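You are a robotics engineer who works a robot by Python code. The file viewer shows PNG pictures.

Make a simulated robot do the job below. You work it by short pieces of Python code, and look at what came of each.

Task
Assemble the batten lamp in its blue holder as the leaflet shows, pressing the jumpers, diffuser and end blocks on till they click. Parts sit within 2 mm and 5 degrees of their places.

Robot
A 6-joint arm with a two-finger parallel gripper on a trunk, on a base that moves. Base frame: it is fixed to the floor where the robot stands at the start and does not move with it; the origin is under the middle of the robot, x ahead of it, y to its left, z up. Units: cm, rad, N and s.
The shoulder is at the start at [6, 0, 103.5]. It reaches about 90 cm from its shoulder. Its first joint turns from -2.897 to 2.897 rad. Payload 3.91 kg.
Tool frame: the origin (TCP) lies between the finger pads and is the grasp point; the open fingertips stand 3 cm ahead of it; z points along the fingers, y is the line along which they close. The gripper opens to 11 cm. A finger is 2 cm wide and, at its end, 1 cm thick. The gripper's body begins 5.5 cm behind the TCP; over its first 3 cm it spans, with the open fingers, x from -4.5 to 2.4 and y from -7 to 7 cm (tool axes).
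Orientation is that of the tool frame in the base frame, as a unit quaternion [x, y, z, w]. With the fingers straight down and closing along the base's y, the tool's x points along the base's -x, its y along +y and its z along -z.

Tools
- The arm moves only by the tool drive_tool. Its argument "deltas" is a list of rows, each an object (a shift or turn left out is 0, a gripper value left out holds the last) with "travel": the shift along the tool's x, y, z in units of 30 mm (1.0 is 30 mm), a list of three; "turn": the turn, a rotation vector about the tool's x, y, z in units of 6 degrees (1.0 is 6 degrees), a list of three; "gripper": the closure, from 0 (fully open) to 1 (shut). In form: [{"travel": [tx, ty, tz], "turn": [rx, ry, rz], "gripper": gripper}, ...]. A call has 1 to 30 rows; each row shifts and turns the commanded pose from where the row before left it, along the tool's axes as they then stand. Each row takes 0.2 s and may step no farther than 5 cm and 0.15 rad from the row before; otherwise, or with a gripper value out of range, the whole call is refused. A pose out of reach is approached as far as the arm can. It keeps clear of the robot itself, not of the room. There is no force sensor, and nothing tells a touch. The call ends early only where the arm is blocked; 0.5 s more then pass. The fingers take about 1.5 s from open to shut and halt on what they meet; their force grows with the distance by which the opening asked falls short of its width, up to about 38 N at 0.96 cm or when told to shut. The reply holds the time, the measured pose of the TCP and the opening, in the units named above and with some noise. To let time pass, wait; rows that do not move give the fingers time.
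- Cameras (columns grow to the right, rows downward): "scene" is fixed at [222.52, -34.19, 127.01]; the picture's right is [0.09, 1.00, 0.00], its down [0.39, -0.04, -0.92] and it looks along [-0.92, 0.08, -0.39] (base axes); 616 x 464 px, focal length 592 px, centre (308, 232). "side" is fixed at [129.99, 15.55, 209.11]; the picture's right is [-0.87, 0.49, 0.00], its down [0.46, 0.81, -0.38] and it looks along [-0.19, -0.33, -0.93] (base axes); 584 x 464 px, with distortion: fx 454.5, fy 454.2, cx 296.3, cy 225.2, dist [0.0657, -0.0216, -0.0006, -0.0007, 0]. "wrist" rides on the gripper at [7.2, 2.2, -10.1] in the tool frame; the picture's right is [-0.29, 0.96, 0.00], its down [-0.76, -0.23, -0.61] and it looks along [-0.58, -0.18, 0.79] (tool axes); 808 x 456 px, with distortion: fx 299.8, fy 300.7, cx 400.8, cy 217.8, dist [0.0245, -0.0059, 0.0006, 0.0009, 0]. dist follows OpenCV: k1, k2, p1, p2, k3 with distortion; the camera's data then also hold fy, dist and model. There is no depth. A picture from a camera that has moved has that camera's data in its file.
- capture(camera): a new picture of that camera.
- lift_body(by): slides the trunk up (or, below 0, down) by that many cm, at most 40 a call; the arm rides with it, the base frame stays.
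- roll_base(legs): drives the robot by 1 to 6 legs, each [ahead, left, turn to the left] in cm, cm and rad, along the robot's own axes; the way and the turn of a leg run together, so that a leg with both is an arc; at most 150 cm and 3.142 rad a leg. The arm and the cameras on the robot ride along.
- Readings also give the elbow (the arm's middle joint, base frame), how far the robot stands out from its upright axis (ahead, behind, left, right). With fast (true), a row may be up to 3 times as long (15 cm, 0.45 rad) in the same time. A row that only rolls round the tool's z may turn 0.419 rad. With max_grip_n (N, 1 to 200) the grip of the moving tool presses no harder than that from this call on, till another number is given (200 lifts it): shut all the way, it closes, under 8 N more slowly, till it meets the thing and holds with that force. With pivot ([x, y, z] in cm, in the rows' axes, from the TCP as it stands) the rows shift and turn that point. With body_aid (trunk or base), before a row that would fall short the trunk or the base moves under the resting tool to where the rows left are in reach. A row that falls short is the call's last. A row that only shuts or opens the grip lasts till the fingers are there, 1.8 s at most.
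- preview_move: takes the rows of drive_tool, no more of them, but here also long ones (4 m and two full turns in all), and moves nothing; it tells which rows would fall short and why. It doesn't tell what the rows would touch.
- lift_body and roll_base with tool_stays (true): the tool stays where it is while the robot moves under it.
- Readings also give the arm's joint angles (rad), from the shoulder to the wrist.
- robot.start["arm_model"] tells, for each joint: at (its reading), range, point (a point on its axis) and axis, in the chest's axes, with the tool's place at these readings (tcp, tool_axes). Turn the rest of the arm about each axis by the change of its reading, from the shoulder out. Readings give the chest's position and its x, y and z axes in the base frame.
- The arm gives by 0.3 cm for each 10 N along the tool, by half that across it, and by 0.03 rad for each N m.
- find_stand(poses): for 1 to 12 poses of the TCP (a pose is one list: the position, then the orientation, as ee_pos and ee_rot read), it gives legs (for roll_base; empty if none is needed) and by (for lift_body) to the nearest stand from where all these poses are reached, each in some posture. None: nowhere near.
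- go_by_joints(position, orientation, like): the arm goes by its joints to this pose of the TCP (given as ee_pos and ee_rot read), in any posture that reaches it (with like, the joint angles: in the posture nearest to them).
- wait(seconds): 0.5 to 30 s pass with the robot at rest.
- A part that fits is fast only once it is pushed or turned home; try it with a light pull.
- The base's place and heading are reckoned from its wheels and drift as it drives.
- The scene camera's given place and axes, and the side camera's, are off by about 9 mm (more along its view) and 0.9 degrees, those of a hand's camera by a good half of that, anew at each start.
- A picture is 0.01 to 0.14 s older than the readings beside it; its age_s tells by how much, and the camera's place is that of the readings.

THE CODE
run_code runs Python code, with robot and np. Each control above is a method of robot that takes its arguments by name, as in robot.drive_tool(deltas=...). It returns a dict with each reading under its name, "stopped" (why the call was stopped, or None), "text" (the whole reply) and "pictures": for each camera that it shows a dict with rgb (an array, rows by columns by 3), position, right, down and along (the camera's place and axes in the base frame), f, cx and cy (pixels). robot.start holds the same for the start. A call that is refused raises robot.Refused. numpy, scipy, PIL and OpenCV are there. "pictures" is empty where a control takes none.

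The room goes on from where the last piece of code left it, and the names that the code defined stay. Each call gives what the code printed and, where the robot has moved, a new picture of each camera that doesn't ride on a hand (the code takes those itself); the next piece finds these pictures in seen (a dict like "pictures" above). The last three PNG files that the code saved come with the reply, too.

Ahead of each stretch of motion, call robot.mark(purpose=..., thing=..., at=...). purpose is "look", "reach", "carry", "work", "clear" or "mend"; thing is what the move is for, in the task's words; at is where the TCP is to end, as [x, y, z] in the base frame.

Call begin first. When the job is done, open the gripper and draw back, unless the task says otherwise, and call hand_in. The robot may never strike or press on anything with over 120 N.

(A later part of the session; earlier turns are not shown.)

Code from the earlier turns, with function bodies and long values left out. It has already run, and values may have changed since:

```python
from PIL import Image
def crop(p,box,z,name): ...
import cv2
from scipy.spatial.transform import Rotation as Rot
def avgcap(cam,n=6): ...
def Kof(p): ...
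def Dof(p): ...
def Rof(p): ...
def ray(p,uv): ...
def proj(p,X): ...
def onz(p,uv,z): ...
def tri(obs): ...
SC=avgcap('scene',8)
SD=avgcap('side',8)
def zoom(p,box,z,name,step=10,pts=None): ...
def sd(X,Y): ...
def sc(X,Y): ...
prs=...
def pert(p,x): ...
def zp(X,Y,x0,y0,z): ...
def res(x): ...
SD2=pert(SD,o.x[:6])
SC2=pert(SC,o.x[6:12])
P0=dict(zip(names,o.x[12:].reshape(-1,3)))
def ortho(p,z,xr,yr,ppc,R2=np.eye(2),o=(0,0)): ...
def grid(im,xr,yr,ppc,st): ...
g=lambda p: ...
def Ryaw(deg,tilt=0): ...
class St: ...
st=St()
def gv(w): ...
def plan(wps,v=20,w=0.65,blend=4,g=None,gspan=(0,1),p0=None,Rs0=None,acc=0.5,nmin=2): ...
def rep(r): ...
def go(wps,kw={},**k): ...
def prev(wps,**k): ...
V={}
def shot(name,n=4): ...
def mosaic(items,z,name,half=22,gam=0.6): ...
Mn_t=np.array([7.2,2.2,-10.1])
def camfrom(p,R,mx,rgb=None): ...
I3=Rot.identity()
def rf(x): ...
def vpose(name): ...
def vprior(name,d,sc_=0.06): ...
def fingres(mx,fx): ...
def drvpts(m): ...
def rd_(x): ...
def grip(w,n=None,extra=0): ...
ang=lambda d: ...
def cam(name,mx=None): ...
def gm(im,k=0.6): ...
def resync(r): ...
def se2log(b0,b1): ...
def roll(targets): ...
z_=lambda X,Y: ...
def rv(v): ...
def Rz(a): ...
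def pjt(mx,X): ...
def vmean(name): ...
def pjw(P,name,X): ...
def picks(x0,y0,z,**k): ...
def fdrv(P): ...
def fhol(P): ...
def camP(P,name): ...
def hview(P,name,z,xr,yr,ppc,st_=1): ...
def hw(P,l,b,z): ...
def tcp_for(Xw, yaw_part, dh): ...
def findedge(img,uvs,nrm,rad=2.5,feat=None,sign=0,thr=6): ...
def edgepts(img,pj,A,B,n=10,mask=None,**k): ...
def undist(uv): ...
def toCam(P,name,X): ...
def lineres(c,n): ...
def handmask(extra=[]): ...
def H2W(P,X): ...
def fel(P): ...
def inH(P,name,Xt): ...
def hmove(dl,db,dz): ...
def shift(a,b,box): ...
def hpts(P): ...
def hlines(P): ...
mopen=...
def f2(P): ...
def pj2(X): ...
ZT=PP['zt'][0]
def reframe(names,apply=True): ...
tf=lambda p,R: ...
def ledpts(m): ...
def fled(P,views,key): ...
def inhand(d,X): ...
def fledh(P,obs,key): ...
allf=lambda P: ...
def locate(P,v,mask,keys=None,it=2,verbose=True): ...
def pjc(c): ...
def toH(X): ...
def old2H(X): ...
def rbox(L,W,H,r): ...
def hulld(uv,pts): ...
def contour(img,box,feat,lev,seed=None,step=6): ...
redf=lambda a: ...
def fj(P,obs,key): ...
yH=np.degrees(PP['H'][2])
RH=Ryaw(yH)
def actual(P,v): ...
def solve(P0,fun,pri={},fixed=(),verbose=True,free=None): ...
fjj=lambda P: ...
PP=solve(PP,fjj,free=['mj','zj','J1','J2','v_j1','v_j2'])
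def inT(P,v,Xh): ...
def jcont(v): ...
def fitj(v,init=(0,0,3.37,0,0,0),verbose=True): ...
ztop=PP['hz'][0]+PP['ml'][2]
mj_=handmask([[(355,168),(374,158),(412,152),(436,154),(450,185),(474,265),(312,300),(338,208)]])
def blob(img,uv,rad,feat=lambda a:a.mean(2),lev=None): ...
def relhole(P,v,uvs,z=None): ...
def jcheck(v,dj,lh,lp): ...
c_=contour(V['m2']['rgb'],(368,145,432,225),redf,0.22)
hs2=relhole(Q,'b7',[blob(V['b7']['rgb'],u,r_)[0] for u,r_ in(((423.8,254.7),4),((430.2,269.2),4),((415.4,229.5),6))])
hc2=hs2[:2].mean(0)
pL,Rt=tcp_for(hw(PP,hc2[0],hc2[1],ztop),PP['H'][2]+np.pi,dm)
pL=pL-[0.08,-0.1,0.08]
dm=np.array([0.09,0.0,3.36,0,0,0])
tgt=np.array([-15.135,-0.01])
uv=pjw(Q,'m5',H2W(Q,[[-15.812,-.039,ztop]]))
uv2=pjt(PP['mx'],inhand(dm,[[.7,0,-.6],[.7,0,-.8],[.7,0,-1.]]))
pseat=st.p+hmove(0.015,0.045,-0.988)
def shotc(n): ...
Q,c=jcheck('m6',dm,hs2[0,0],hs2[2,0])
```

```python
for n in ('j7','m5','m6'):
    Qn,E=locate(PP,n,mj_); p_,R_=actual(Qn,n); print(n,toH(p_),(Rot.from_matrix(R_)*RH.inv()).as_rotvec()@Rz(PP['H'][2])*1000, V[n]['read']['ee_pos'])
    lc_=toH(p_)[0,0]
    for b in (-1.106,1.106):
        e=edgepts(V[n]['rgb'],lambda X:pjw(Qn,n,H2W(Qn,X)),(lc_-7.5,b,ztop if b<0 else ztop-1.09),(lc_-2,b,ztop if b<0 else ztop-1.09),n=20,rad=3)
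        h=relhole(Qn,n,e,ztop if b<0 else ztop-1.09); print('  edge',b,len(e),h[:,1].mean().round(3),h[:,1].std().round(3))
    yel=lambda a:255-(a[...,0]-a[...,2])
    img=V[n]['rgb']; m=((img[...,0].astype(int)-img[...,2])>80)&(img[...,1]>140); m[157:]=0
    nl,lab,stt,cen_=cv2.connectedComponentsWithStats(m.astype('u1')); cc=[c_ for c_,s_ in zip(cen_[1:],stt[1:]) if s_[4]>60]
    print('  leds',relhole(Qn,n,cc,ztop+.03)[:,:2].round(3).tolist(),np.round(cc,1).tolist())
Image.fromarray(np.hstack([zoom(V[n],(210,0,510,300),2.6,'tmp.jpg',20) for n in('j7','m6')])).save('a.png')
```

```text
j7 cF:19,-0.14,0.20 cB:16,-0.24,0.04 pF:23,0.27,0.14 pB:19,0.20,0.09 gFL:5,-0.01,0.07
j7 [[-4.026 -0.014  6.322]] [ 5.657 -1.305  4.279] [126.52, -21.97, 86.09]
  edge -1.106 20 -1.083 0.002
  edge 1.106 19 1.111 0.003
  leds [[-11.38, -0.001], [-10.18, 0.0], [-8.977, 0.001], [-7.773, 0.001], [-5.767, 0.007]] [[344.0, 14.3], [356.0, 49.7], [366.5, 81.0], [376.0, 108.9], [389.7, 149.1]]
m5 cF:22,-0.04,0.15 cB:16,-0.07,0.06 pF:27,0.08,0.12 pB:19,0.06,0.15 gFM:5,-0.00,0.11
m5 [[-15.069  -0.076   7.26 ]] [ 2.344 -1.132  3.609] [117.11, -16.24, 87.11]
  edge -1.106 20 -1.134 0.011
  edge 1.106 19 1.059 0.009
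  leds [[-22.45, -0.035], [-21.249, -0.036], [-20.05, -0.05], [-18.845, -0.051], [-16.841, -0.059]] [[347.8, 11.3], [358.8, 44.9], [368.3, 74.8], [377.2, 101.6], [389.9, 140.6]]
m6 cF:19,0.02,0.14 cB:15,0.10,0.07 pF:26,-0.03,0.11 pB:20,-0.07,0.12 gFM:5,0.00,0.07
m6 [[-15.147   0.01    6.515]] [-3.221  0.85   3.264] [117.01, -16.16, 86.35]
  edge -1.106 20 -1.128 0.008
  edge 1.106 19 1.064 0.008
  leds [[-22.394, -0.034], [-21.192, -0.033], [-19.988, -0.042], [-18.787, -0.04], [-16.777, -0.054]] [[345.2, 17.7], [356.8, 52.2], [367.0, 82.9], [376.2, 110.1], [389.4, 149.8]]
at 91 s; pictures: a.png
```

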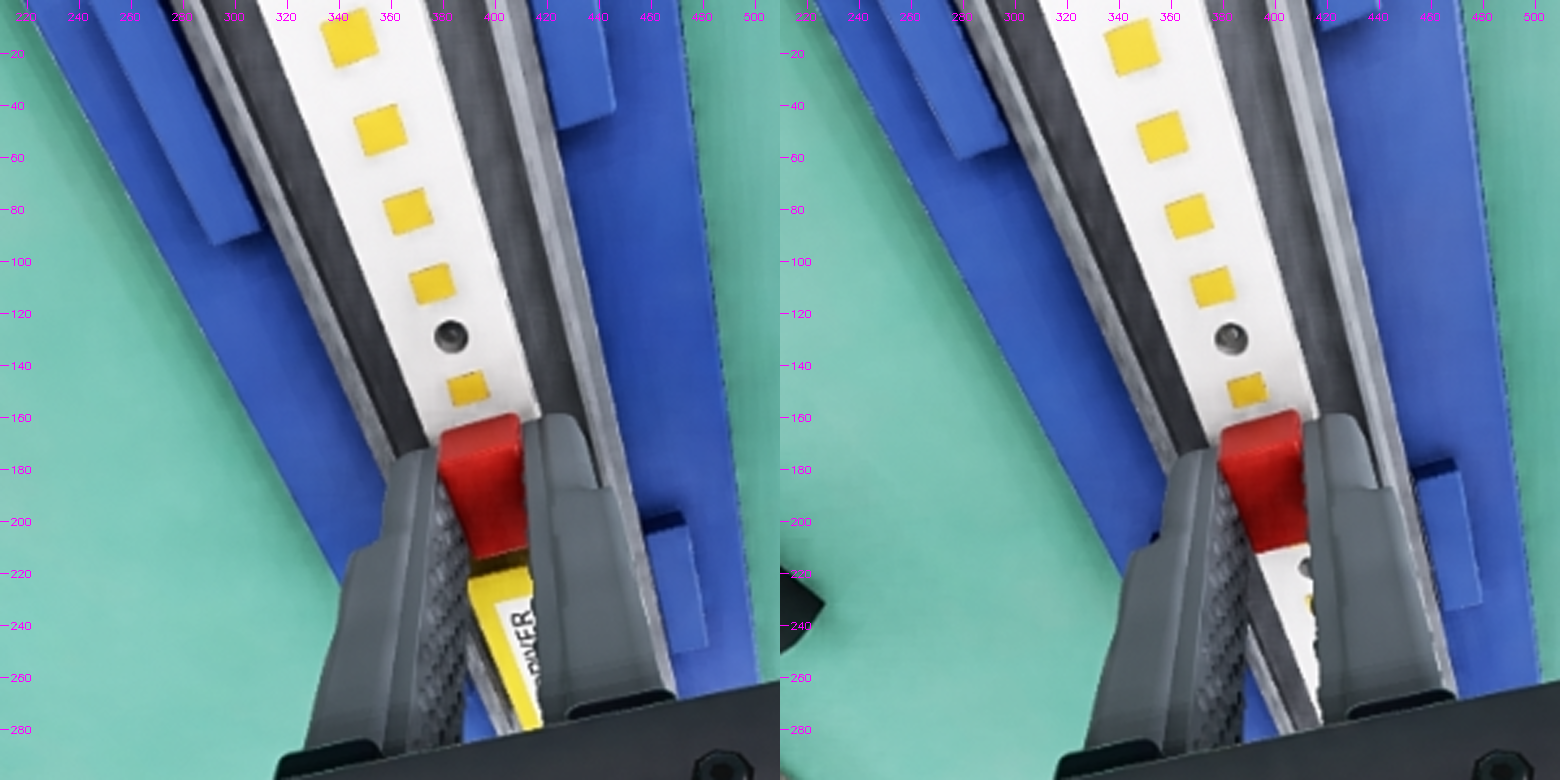

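```python
print(shift('m3','m4',(382,168,408,190)))
pseat=pseat+[0,0,0.23]
r=go([(pseat+[0,0,0.27],None)],v=2.5,acc=0.2)
shot('m7'); print(shift('m6','m7',(382,168,408,190)),shift('m6','m7',(372,118,400,157)),shift('m6','m7',(452,165,480,195))); Q,c=jcheck('m7',dm,hs2[0,0],hs2[2,0])
Image.fromarray(np.hstack([zoom(V[n],(350,90,480,260),5,'tmp.jpg',10) for n in('m6','m7')])).save('a.png')
```

```text
(array([-1.93, -3.09]), 0.878)
t 91.6 ee [117.02, -16.13, 86.55] err [-0.031 -0.086 -0.055] rerr(mrad) [4.4 0.8 5.2] gap 1.51 stopped None q [0.443, 0.744, 0.0, 2.012, -0.01, 0.384, -2.004]
(array([ 0.12, -0.03]), 0.994) (array([0.13, 0.18]), 0.991) (array([-0.11, -1.74]), 0.966)
m7 cF:20,-0.19,0.10 cB:15,1.04,0.10 pF:27,0.13,0.25 pB:20,-0.36,0.17 gFM:5,-0.00,0.12
holes [[-17.711, -0.055, 2.911]] jumper [[-15.907, -0.008, 3.299], [-15.207, -0.006, 3.298], [-14.507, -0.004, 3.298]] above 0.387 track [-0.01  -0.065 -0.057]
at 92 s; pictures: scene, side, m7.png, a.png
```

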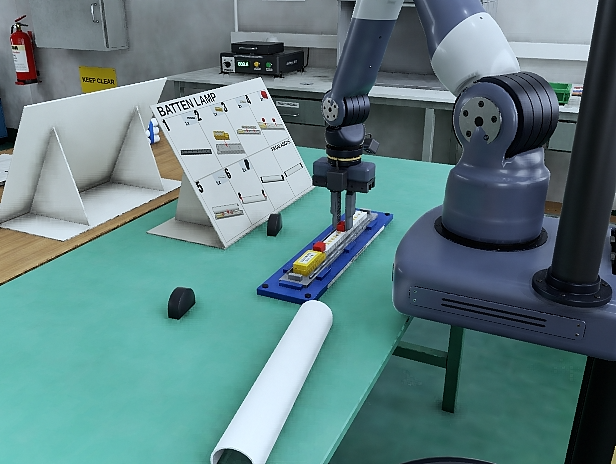

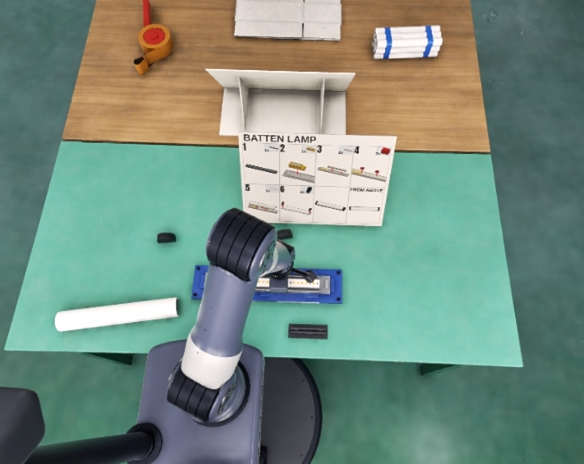

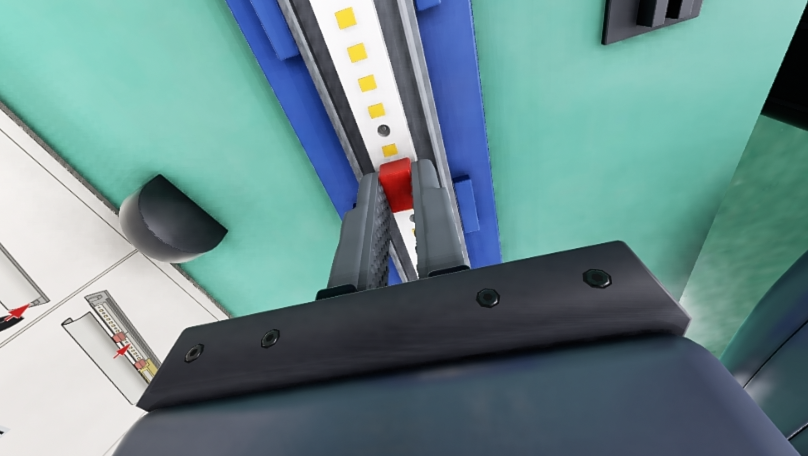

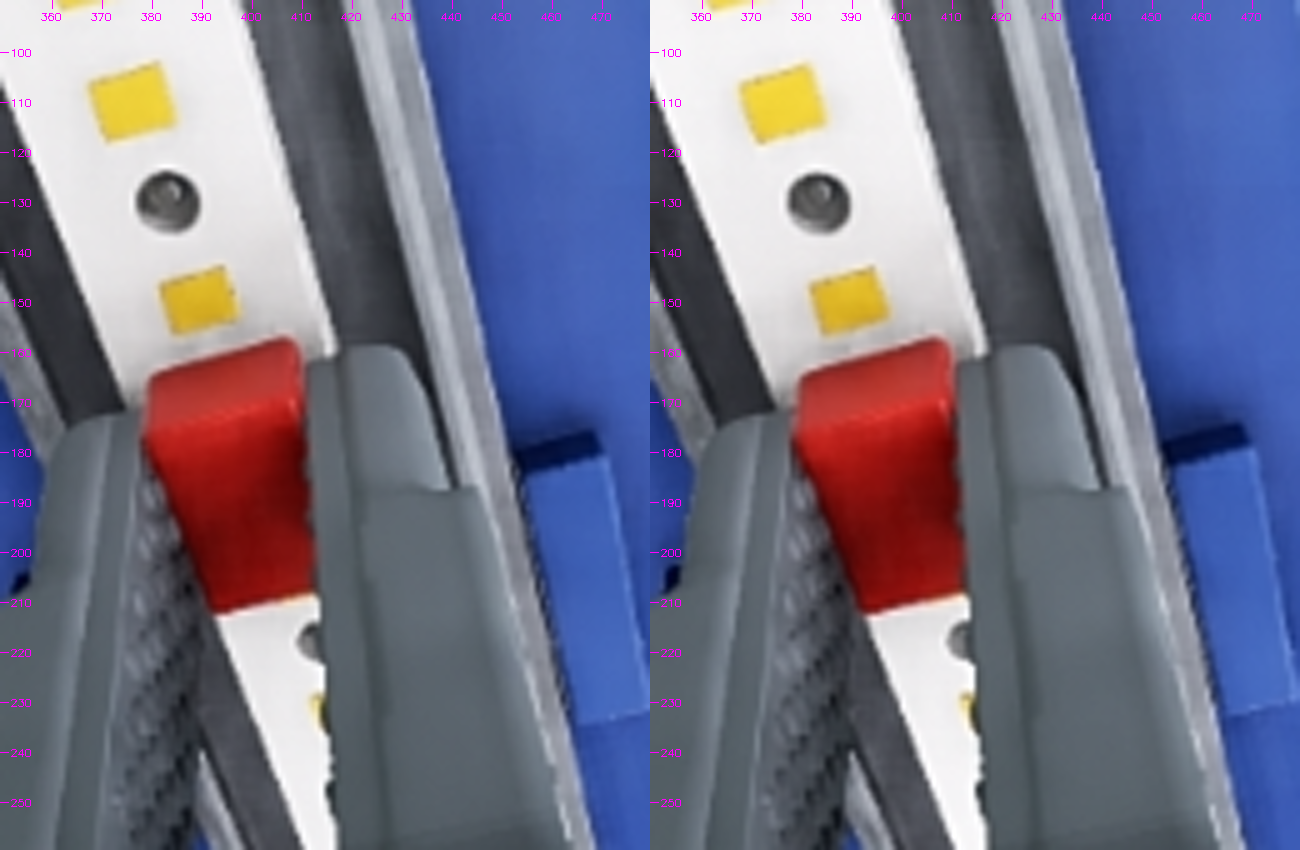

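```python
r=go([(pseat+[0,0,-0.08],None)],v=2,acc=0.2)
def ledc(n,box,amin=25):
    img=V[n]['rgb']; m=((img[...,0].astype(int)-img[...,2])>80)&(img[...,1]>140); k=np.zeros_like(m); x0,y0,x1,y1=box; k[y0:y1,x0:x1]=1
    nl,lab,stt,cen_=cv2.connectedComponentsWithStats((m&k).astype('u1')); return np.array([c_ for c_,s_ in zip(cen_[1:],stt[1:]) if s_[4]>amin])
Ct=camfrom([0,0,0],I3,PP['mx'])
for n,J in(('j2','J1'),('j3','J1'),('m2','J2'),('m3','J2')):
    cc=ledc(n,(60,150,260,320)); d=ray(Ct,cc); X=Ct['position']+d*((-12.97-Ct['position'][1])/d[:,1])[:,None]
    print(n,X[:,[0,2]].round(2).tolist(),V[n]['read']['ee_pos'],V[n]['position'],V[n]['read']['joint angles'])
Image.fromarray(np.hstack([zoom(gm(V[n]['rgb'],.8),(365,145,430,225),7,'tmp.jpg',10) for n in('j3','m3','j6','m5')])).save('a.png')
```

```text
t 92.4 ee [117.03, -16.01, 86.37] err [-0.021  0.034  0.115] rerr(mrad) [-2.5 -1.4  7.2] gap 1.51 stopped None q [0.447, 0.75, 0.0, 2.012, 0.003, 0.377, -2.021]
j2 [[4.08, 2.05], [2.07, 2.03], [0.88, 2.01], [-0.31, 2.0], [-1.51, 2.0], [-3.47, 1.96]] [119.12, -2.34, 84.74] [114.11   3.25  94.9 ] [0.869, 0.763, 0.0, 2.222, 0.0, 0.161, -2.449]
j3 [[4.11, 2.05], [2.12, 2.01], [0.94, 1.99], [-0.25, 1.98], [-1.43, 1.96], [-3.38, 1.93]] [119.17, -2.21, 84.9] [114.24   3.42  94.91] [0.873, 0.761, 0.0, 2.224, -0.002, 0.161, -2.45]
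m2 [[-1.41, 2.04], [-3.39, 2.02], [-4.57, 2.01], [-5.77, 2.02]] [114.6, 0.61, 84.73] [109.56   6.25  94.96] [0.991, 0.78, 0.0, 2.093, 0.0, 0.271, -2.56]
m3 [[-1.4, 2.12], [-3.39, 2.12], [-4.56, 2.11], [-5.74, 2.11]] [114.64, 0.57, 84.99] [109.68   6.3   95.09] [0.99, 0.777, 0.0, 2.094, 0.0, 0.272, -2.56]
at 92 s; pictures: scene, side, a.png
```

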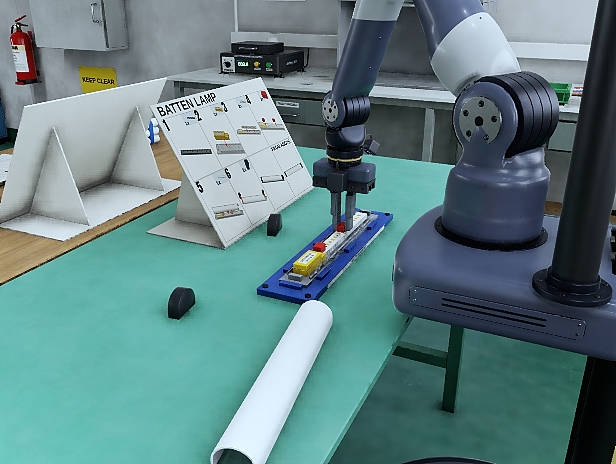

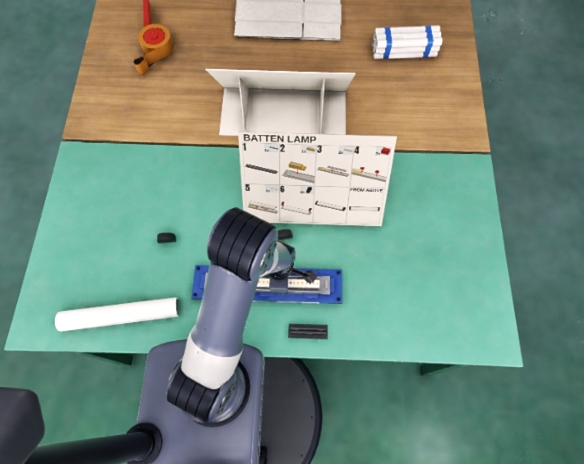

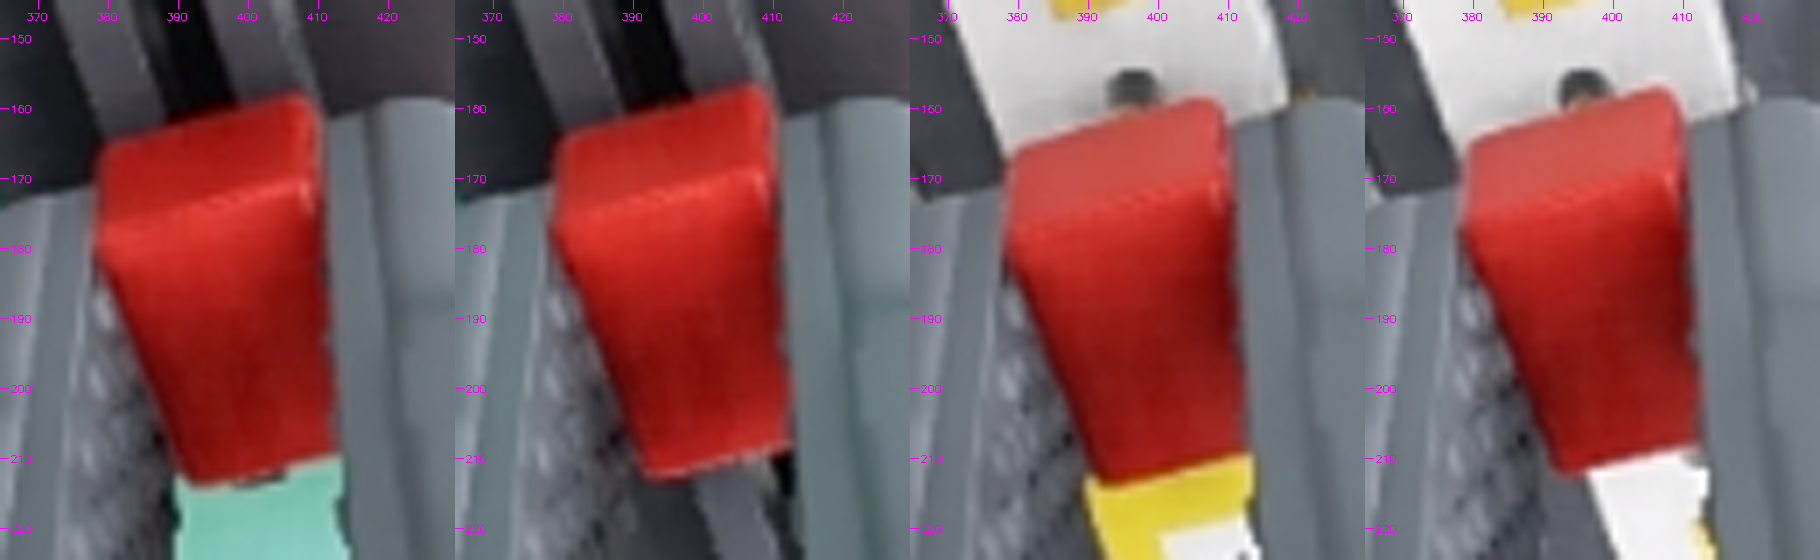

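```python
robot.mark(purpose='clear',thing='jumper',at=(st.p+[0,0,3]).tolist())
r=grip(3.3)
shot('m8')
hp=hpts(PP); print({k:np.round(hp[k],2).tolist() for k in('scr','scrm','Rscr','Rscrm','pc','Rpcm')})
# fixed cameras expressed in the holder frame
c0=np.mean([P0['scr%d'%i] for i in(1,2,3,4)],0); d0=P0['scr1']+P0['scr2']-P0['scr3']-P0['scr4']; R0h=Rz(np.arctan2(d0[1],d0[0]))
def cam2H(p):
    q=dict(p); q['position']=old2H(p['position']); q['right'],q['down'],q['along']=(R0h.T@Rof(p)).T; return q
SDH0=cam2H(SD2); SCH0=cam2H(SC2); print(SDH0['position'],SCH0['position'])
ks=['scr','scrm','Rscr','Rscrm']
obsS=[blob(SD['rgb'],proj(SDH0,np.array(hp[k])),2,feat=lambda a:a[...,2],lev=90)[0] for k in ks]; print(np.array(obsS),proj(SDH0,np.array([hp[k] for k in ks])))
zoom(SD,(40,255,350,340),5,'a.png',10,obsS)
zoom(V['h1'],(480,90,660,270),6,'b.png',10)
zoom(SC,(195,290,345,464),6,'c.png',10)
```

```text
t 93.3 ee [117.13, -16.27, 86.23] err [ 0.079 -0.226 -0.025] rerr(mrad) [0.  0.  7.2] gap 3.25 stopped None q [0.443, 0.754, 0.0, 2.012, 0.003, 0.374, -2.018]
{'scr': [9.24, 3.93, 1.37], 'scrm': [9.24, -3.91, 1.37], 'Rscr': [-31.59, 3.93, 1.37], 'Rscrm': [-31.59, -3.91, 1.37], 'pc': [10.29, 5.02, 1.09], 'Rpcm': [-32.64, -5.01, 1.09]}
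[-19.846  34.244 128.959] [85.096 39.123 47.153]
[[194.628 294.057]
 [197.943 267.739]
 [338.045 298.68 ]
 [337.908 272.147]] [[194.604 294.536]
 [197.869 268.003]
 [338.267 299.082]
 [338.149 272.463]]
at 93 s; pictures: scene, side, a.png, b.png, c.png
```

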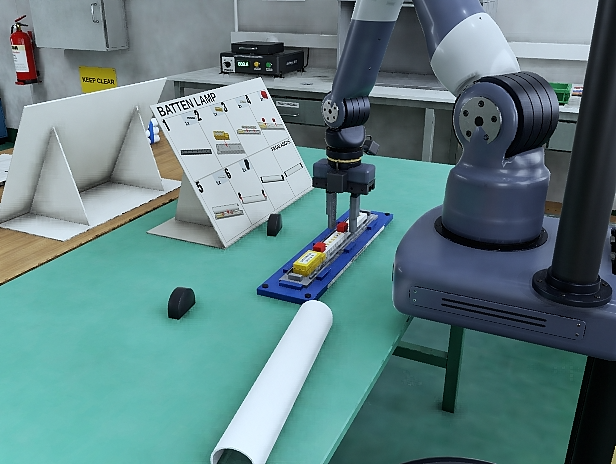

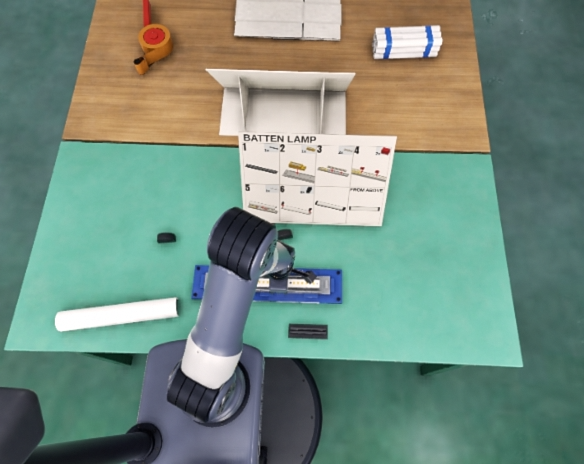

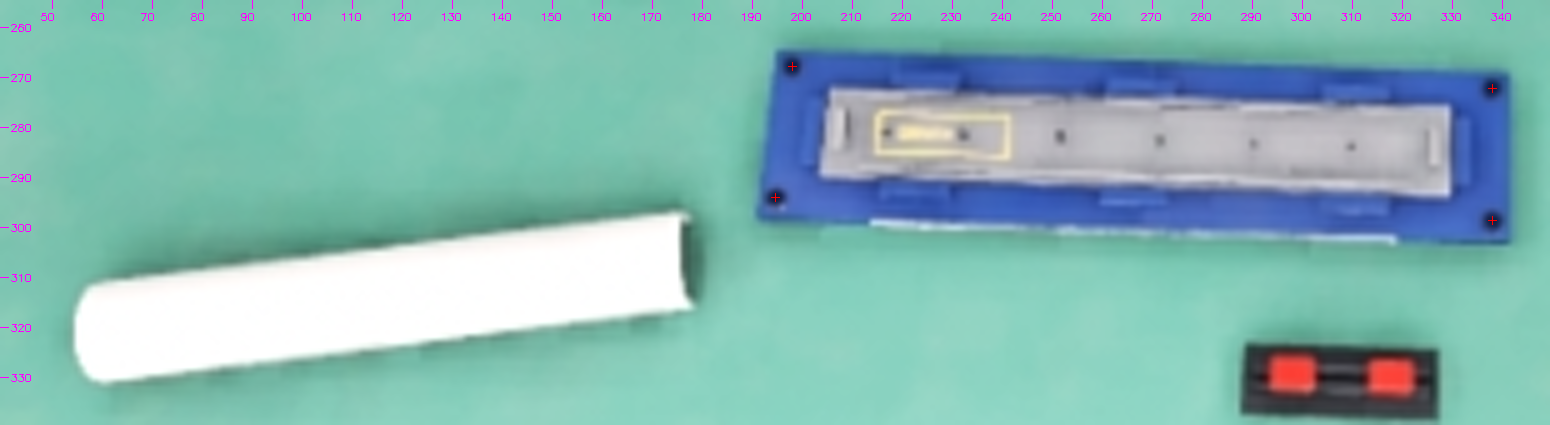

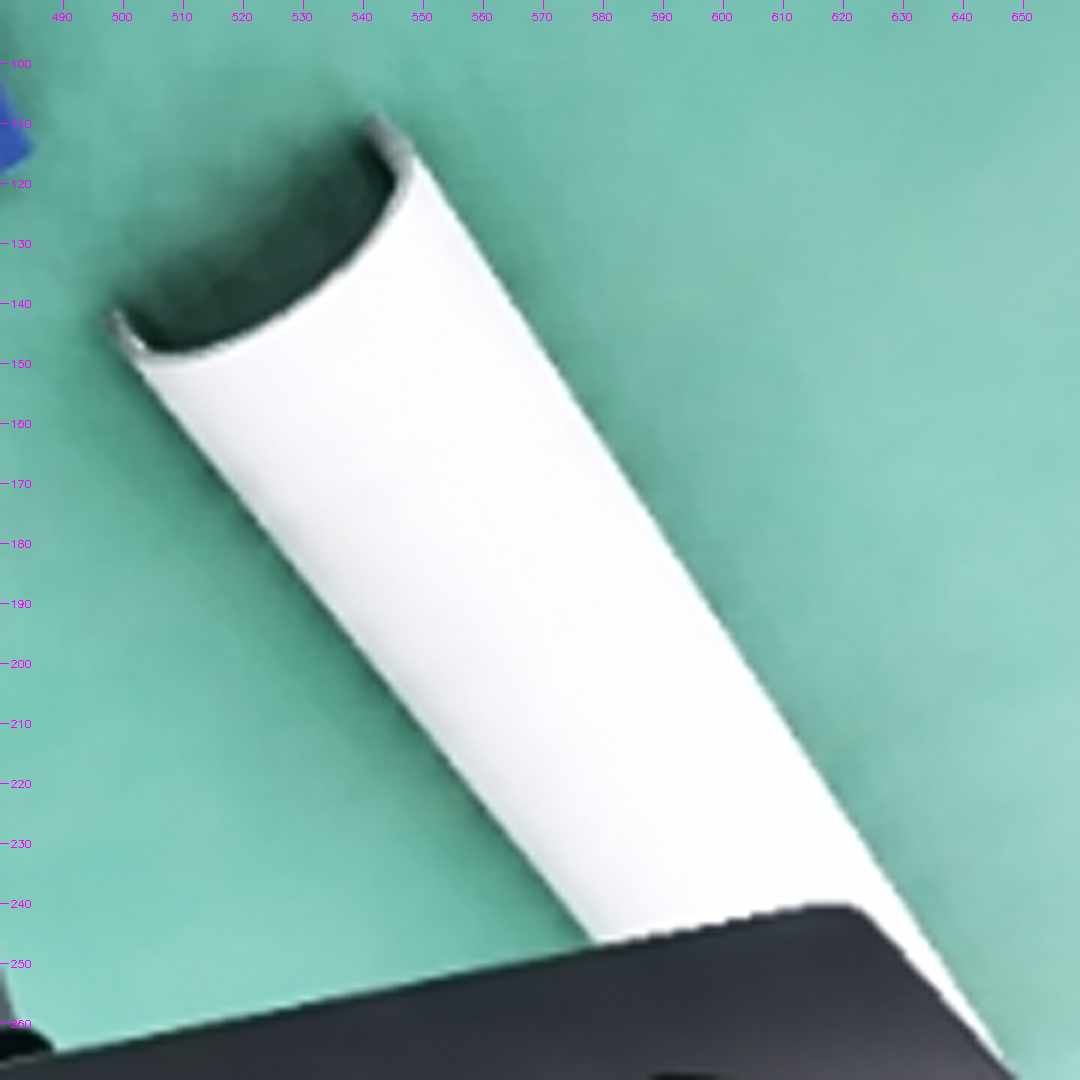

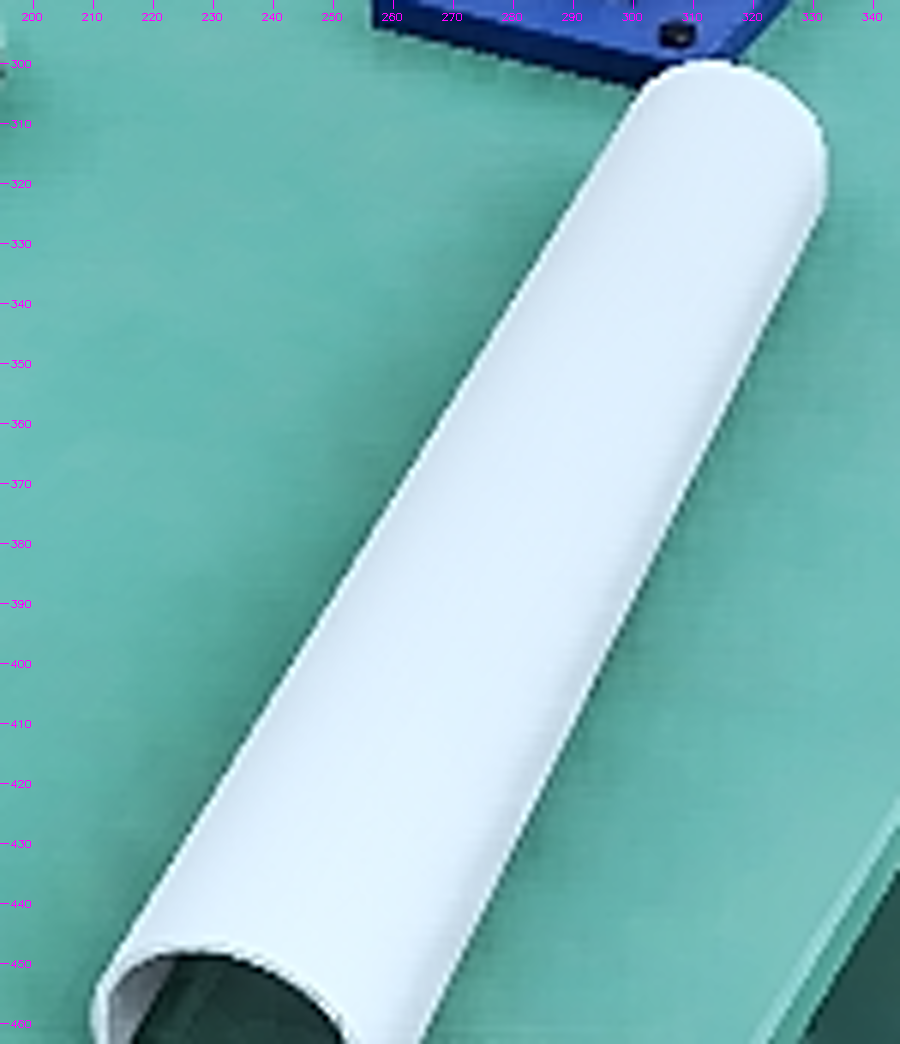

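```python
def prof(R,hw_,n=31):
    a=np.linspace(0,np.pi,n); return np.vstack([[R,0],np.c_[R*np.cos(a),hw_+R*np.sin(a)],[-R,0]])
def difpts(m,end,inner=False):
    L,R,h_,t=m; p=prof(R-t*inner,h_); return np.c_[np.full(len(p),end*L/2),p]
def polyd(uv,pts):
    a=uv[:-1];d=uv[1:]-a; L2=(d**2).sum(1); t=np.clip(((pts[:,None]-a)*d).sum(2)/L2,0,1); v=pts[:,None]-a-t[...,None]*d
    dist=np.linalg.norm(v,axis=2); i=dist.argmin(1); k=np.arange(len(pts)); sg=np.sign(d[i,0]*v[k,i,1]-d[i,1]*v[k,i,0]); return dist[k,i]*sg
def pjH(P,v,X):
    if v[:2]=='SD': return proj(pert(SDH0,P['cS']),X)
    if v[:2]=='SC': return proj(pert(SCH0,P['cC']),X)
    return pjw(P,v,H2W(P,X))
def place(q,X,z=0): return np.atleast_2d(X)@Rz(q[2]).T+[q[0],q[1],z]
obsC=[zp(*c,60,130,3) for c in((743,496),(615,466),(982,252),(881,236))]
def fcam(P):
    X=np.array([hp[k] for k in ks]); Xp=np.array([[3.15,0,2.2],[-1.22,0,2.2],[-6.776,0,2.2],[-12.38,0,2.2],[-17.854,0,2.2],[-23.46,0,2.2]])
    return [(pjH(P,'SD',X)-obsS)/0.15,(pjH(P,'SC',X)-obsC)/0.4,(pjH(P,'SC',Xp+[0,0,.1])-[prs['pin%d'%i][1] for i in range(1,7)])/0.8]
pcam={'cS':(0,np.array([1,1,1,.006,.006,.006])),'cC':(0,np.array([1,1,1,.006,.006,.006]))}
PP.update(cS=np.zeros(6),cC=np.zeros(6),mdf=np.array([31.8,2.6,1.0,.2]),DF=np.array([30.3,6.8,.115]),bias=np.zeros(3))
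PP=solve(PP,fcam,pri=pcam,free=['cS','cC'])
Rch=lambda a:a[...,0]
dc={'SD':contour(SD['rgb'],(45,285,186,340),Rch,188,step=5),'SC':contour(SC['rgb'],(195,292,345,464),Rch,160,step=8),
 'h1':contour(V['h1']['rgb'],(488,95,650,242),Rch,165,step=8),'h2':contour(V['h2']['rgb'],(486,205,560,252),Rch,150,step=4)}
nearend={'SD':-1,'SC':1,'h1':-1,'h2':-1}
def dres(P,v,c,q=None,z=0):
    m=P['mdf']; q=P['DF'] if q is None else q
    A=pjH(P,v,place(q,np.vstack([difpts(m,1),difpts(m,-1)]),z)); A=A[A[:,0]>-900]
    I=pjH(P,v,place(q,difpts(m,nearend[v],True),z))
    return hulld(A,c),polyd(I,c)
def classify(P,v,c,tol,**k):
    h,a=dres(P,v,c,**k); return (np.abs(h)<tol)&(np.abs(h)<=np.abs(a)+.5),(np.abs(a)<tol)&(np.abs(h)>np.abs(a)+1.5)
def fdif(P):
    r=[]
    for v,c in dc.items():
        h,a=dres(P,v,c); mh,ma=cl[v]; b=P['bias'][{'SD':0,'SC':1}.get(v[:2],2)]; w=1.5
        r+=[(h[mh]-b)/w,(a[ma]*sgn[v]-b)/w]
    return r
def setcl(P,tol):
    global cl,sgn
    cl={v:classify(P,v,c,tol) for v,c in dc.items()}; sgn={}
    for v in dc:
        m=P['mdf']; I=pjH(P,v,place(P['DF'],difpts(m,nearend[v],True))); o_=pjH(P,v,place(P['DF'],[[nearend[v]*m[0]/2,0,m[2]]]))
        sgn[v]=np.sign(polyd(I,o_)[0])
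for tol in (8,3,1.5):
    setcl(PP,tol); PP=solve(PP,lambda P:fdif(P)+fcam(P),pri={**pcam,'bias':(0,.3),'mdf':(np.array([31.8,2.6,1,.2]),np.array([2,.3,.5,.1]))},free=['mdf','DF','bias','cS','cC'],verbose=tol==1.5)
print({v:(cl[v][0].sum(),cl[v][1].sum(),len(dc[v])) for v in dc},[(r_.std()*1.5).round(2) for r_ in fdif(PP)])
```

```text
cost 1.3 n 40 par 12
cS [-0.067  0.221  0.201 -0.001 -0.     0.   ] +- [0.609 0.583 0.221 0.005 0.004 0.002]
cC [ 0.031  0.035  0.028 -0.001 -0.001 -0.   ] +- [0.326 0.447 0.493 0.005 0.003 0.002]
cost 28.4 n 155 par 22
mdf [31.378  1.409  1.893  0.117] +- [0.266 0.05  0.108 0.073]
DF [29.669  7.362  0.056] +- [0.117 0.063 0.005]
bias [-0.278 -0.077 -0.09 ] +- [0.231 0.279 0.277]
cS [ 0.026  0.189  0.222 -0.     0.001  0.   ] +- [0.604 0.581 0.219 0.004 0.004 0.002]
cC [-0.023 -0.526 -0.232 -0.     0.001 -0.004] +- [0.317 0.406 0.488 0.005 0.003 0.002]
{'SD': (np.int64(23), np.int64(6), 220), 'SC': (np.int64(16), np.int64(6), 199), 'h1': (np.int64(12), np.int64(9), 136), 'h2': (np.int64(13), np.int64(23), 98)} [np.float64(0.78), np.float64(0.08), np.float64(1.16), np.float64(0.58), np.float64(0.94), np.float64(0.33), np.float64(0.81), np.float64(0.57)]
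at 93 s; pictures: none, as the robot has not moved
```

```python
PP.update(cS=np.zeros(6),cC=np.zeros(6),bias=np.zeros(3)); PP=solve(PP,fcam,pri=pcam,free=['cS','cC'],verbose=False)
e1=toH(onz(camP(PP,'h1'),[zp(373,112,480,90,6),zp(106,315,480,90,6)],ZT)); print(e1,np.linalg.norm(e1[0]-e1[1]))
S_=pert(SDH0,PP['cS']); e2=onz(S_,[(54.6,321)],3.4); print(e2, onz(S_,[(175.8,306)],3.4))
a_=e1.mean(0); d_=e2[0]-a_; L_=np.hypot(*d_[:2]); print(L_)
PP.update(mdf=np.array([L_,2.6,1.0,.2]),DF=np.r_[(a_+e2[0])[:2]/2,np.arctan2(d_[1],d_[0])]); print(PP['DF'])
for tol in (6,3,1.5):
    setcl(PP,tol); PP=solve(PP,lambda P:fdif(P)+fcam(P),pri={**pcam,'bias':(0,.3),'mdf':(np.array([31.8,2.6,1,.2]),np.array([2,.3,.5,.1]))},free=['mdf','DF','bias','cS','cC'],verbose=tol==1.5)
print({v:(int(cl[v][0].sum()),int(cl[v][1].sum()),len(dc[v])) for v in dc},[float((r_.std()*1.5).round(2)) for r_ in fdif(PP)])
```

```text
[[13.399  9.953 -0.007]
 [14.208  4.89  -0.007]] 5.127132381153785
[[45.245 12.787  3.4  ]] [[13.545  7.893  3.4  ]]
31.895995631844823
[29.524 10.104  0.169]
cost 10.9 n 694 par 22
mdf [31.927  2.609  1.022  0.183] +- [0.116 0.026 0.072 0.048]
DF [29.625  9.892  0.155] +- [0.059 0.021 0.001]
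bias [-0.177  0.011  0.031] +- [0.124 0.199 0.232]
cS [-0.249  0.14   0.263  0.    -0.001  0.001] +- [0.563 0.572 0.215 0.004 0.004 0.001]
cC [ 0.115  0.176  0.257 -0.    -0.002  0.001] +- [0.237 0.279 0.399 0.005 0.002 0.001]
{'SD': (206, 12, 220), 'SC': (174, 25, 199), 'h1': (110, 25, 136), 'h2': (39, 56, 98)} [0.12, 0.12, 0.19, 0.31, 0.19, 0.39, 0.52, 0.31]
at 93 s; pictures: none, as the robot has not moved
```

```python
q=PP['DF']; pD=hw(PP,q[0],q[1],3.25); RD=Ryaw(yH+np.degrees(q[2]))
robot.mark(purpose='reach',thing='diffuser',at=pD.tolist())
wps=[(st.p+[0,0,4],None),(hw(PP,-2,2,13),Ryaw(yH+3)),(hw(PP,15,6.5,13),Ryaw(yH+7))]
prev(wps+[(pD+[0,0,6],RD),(pD,RD)])
r=go(wps,v=18,blend=4,g=gv(7.6),gspan=(0.25,1))
shot('d1',10)
zoom(V['d1'],(150,0,560,280),3.4,'a.png',20)
```

```text
17 every row is in reach
t 96.4 ee [146.36, -26.25, 92.94] err [0.278 0.141 0.05 ] rerr(mrad) [-1.5  2.4  1.4] gap 7.58 stopped None q [-0.628, 0.48, 0.0, 2.152, -0.005, 0.508, -1.058]
at 96 s; pictures: scene, side, d1.png, a.png
```

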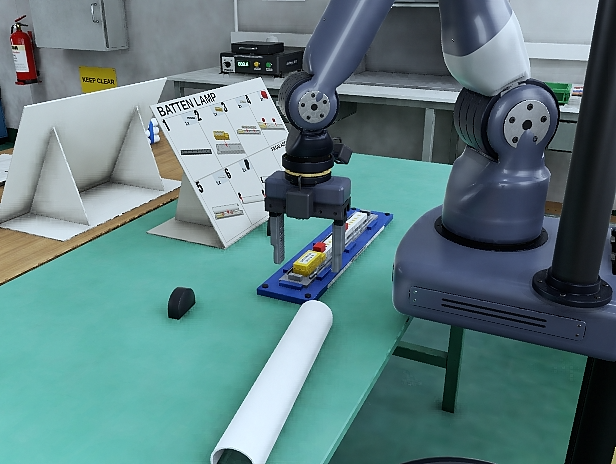

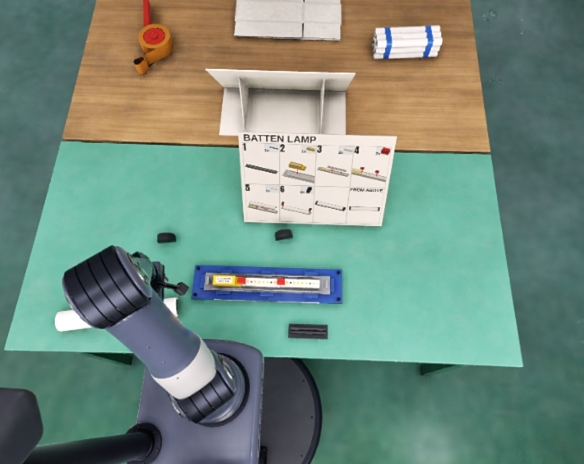

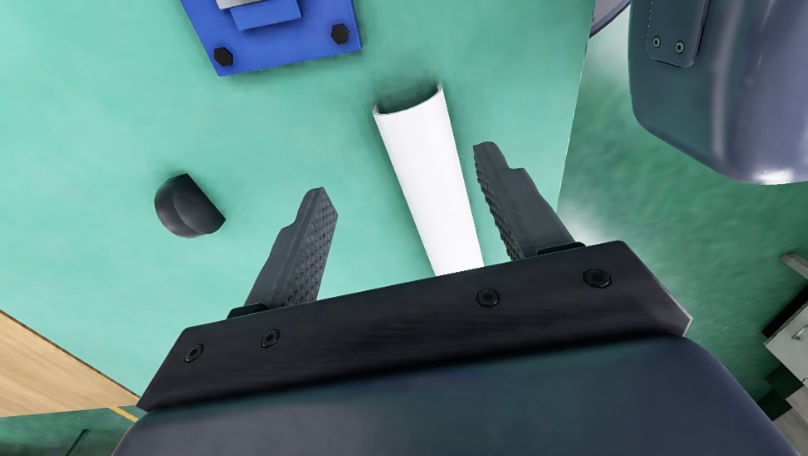

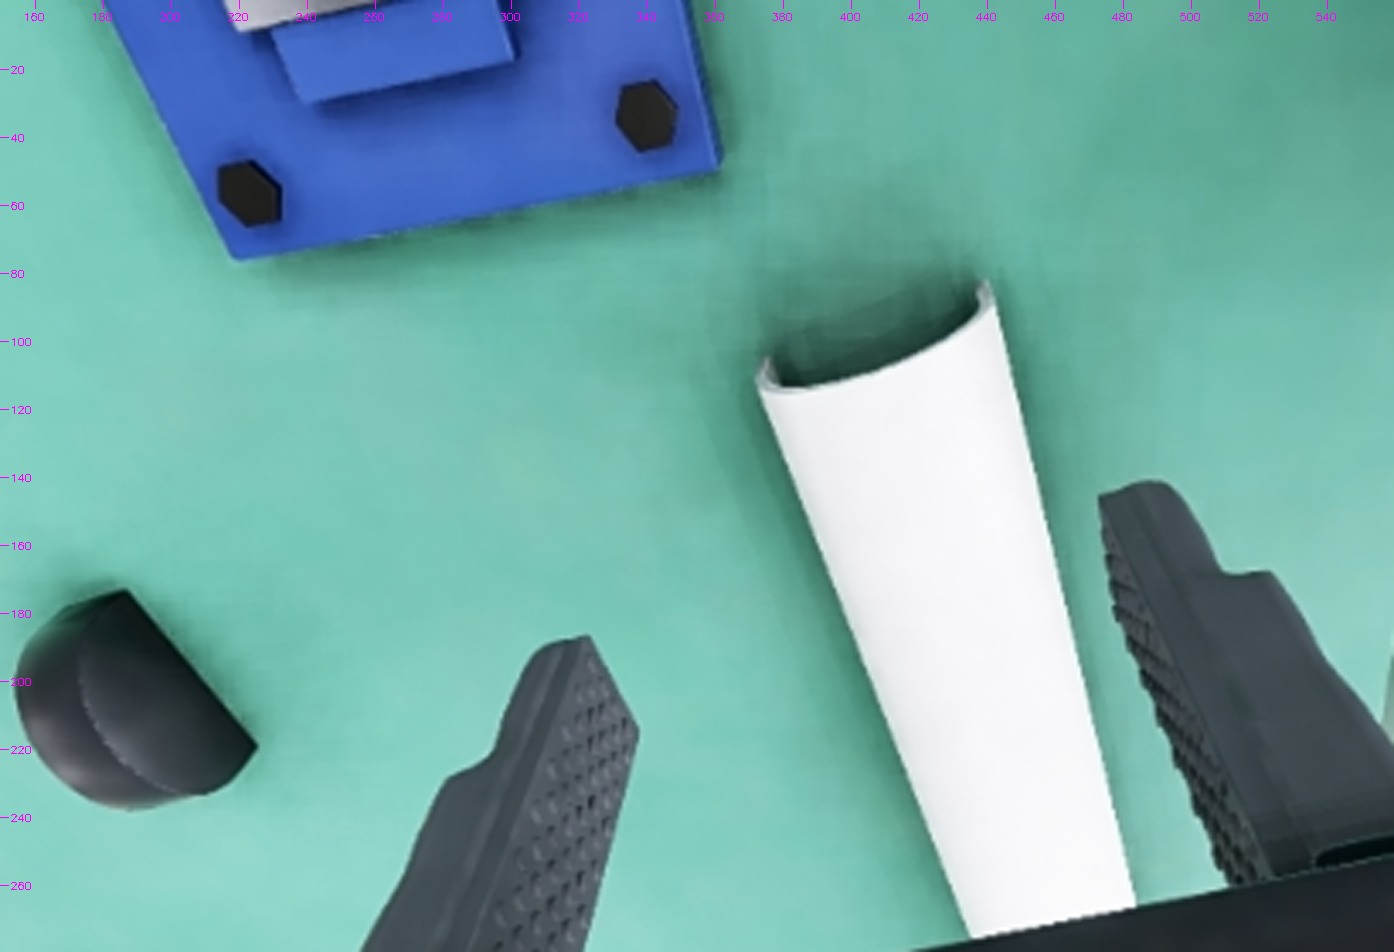

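```python
dc['d1']=contour(V['d1']['rgb'],(362,72,495,262),Rch,165,step=8); nearend['d1']=-1
dc['d1']=dc['d1'][dc['d1'][:,1]<258]
ohd={'d1':picks(150,0,3.4,scrm=(248,194),scr=(646,116),pcm=(233,261))}
PP['v_d1']=np.zeros(6); Q,E1=locate(PP,'d1',mopen,keys=['pB','pE']); PP['v_d1']=Q['v_d1']; E1n={k:undist(e) for k,e in E1.items()}
def fd1(P):
    L=hlines(P); return [(pjH(P,'d1',np.array([hp[k] for k in ohd['d1']]))-list(ohd['d1'].values()))/0.4]+[lineres(toCam(P,'d1',H2W(P,L[k])),n)/0.6 for k,n in E1n.items()]
def endpts(m):
    R,h_,T=m; p=prof(R,h_,25); return np.vstack([np.c_[p[:,0],np.full(len(p),s_*T/2),p[:,1]] for s_ in(-1,1)])
dark=lambda a:-a[...,1]
def dcont(v,box,lev,step=5,img=None): return contour(V[v]['rgb'] if img is None else img,box,dark,-lev,step=step)
ecB={'d1':dcont('d1',(145,163,236,247),120),'SD':dcont('SD',(150,226,183,249),115,3,SD['rgb']),'SC':dcont('SC',(160,280,203,326),105,3,SC['rgb'])}
for v,box in(('b1',(665,228,752,316)),('b2',(698,275,795,370))):
    c=dcont(v,box,85); ecB[v]=c[c[:,0]>box[0]+8]
ecA={'SD':dcont('SD',(268,226,300,245),115,3,SD['rgb'])}
for v,box in(('k1',(240,186,310,254)),('m4',(125,155,243,256)),('b4',(180,228,278,312))):
    ecA[v]=dcont(v,box,105)
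PP['v_m4']=locate(PP,'m4',mj_,verbose=False)[0]['v_m4']
PP.update(me=np.array([2.6,1.0,1.8]),EB=np.array([19.2,-13.05,0.]),EA=np.array([-15.2,-14.9,.15]))
def fend(P,obs,key,tol=None):
    return [(hulld(pjH(P,v,place(P[key],endpts(P['me']))),c)-(P['be'][0] if v[0]=='S' else 0))/1.5 for v,c in obs.items()]
PP['be']=np.zeros(1)
PP=solve(PP,lambda P:fend(P,ecB,'EB')+fend(P,ecA,'EA'),pri={'be':(0,.3)},free=['me','EB','EA','be'])
print([float((r_.std()*1.5).round(2)) for r_ in fend(PP,ecB,'EB')+fend(PP,ecA,'EA')])
ims=[]
for v,key,obs in(('d1','EB',ecB),('b1','EB',ecB),('k1','EA',ecA),('m4','EA',ecA)):
    c=obs[v].mean(0); ims.append(zoom(gm(V[v]['rgb']),(c[0]-60,c[1]-55,c[0]+60,c[1]+55),5,'tmp.jpg',0,pjH(PP,v,place(PP[key],endpts(PP['me']))))[:540,:590])
Image.fromarray(np.vstack([np.hstack(ims[:2]),np.hstack(ims[2:])])).save('a.png')
zoom(avgcap('side'),(185,258,350,310),9,'b.png',10)
```

```text
d1 pB:6,-0.00,0.31 pE:9,-0.02,1.00
cost 629.1 n 1169 par 10
me [2.66  0.702 2.04 ] +- [0.01  0.017 0.021]
EB [ 19.873 -12.87    0.148] +- [0.012 0.012 0.009]
EA [-15.112 -15.181   0.215] +- [0.011 0.012 0.008]
be [0.088] +- [0.096]
[1.06, 0.27, 0.63, 2.44, 3.14, 0.32, 2.12, 1.98, 1.5]
at 96 s; pictures: a.png, b.png
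```

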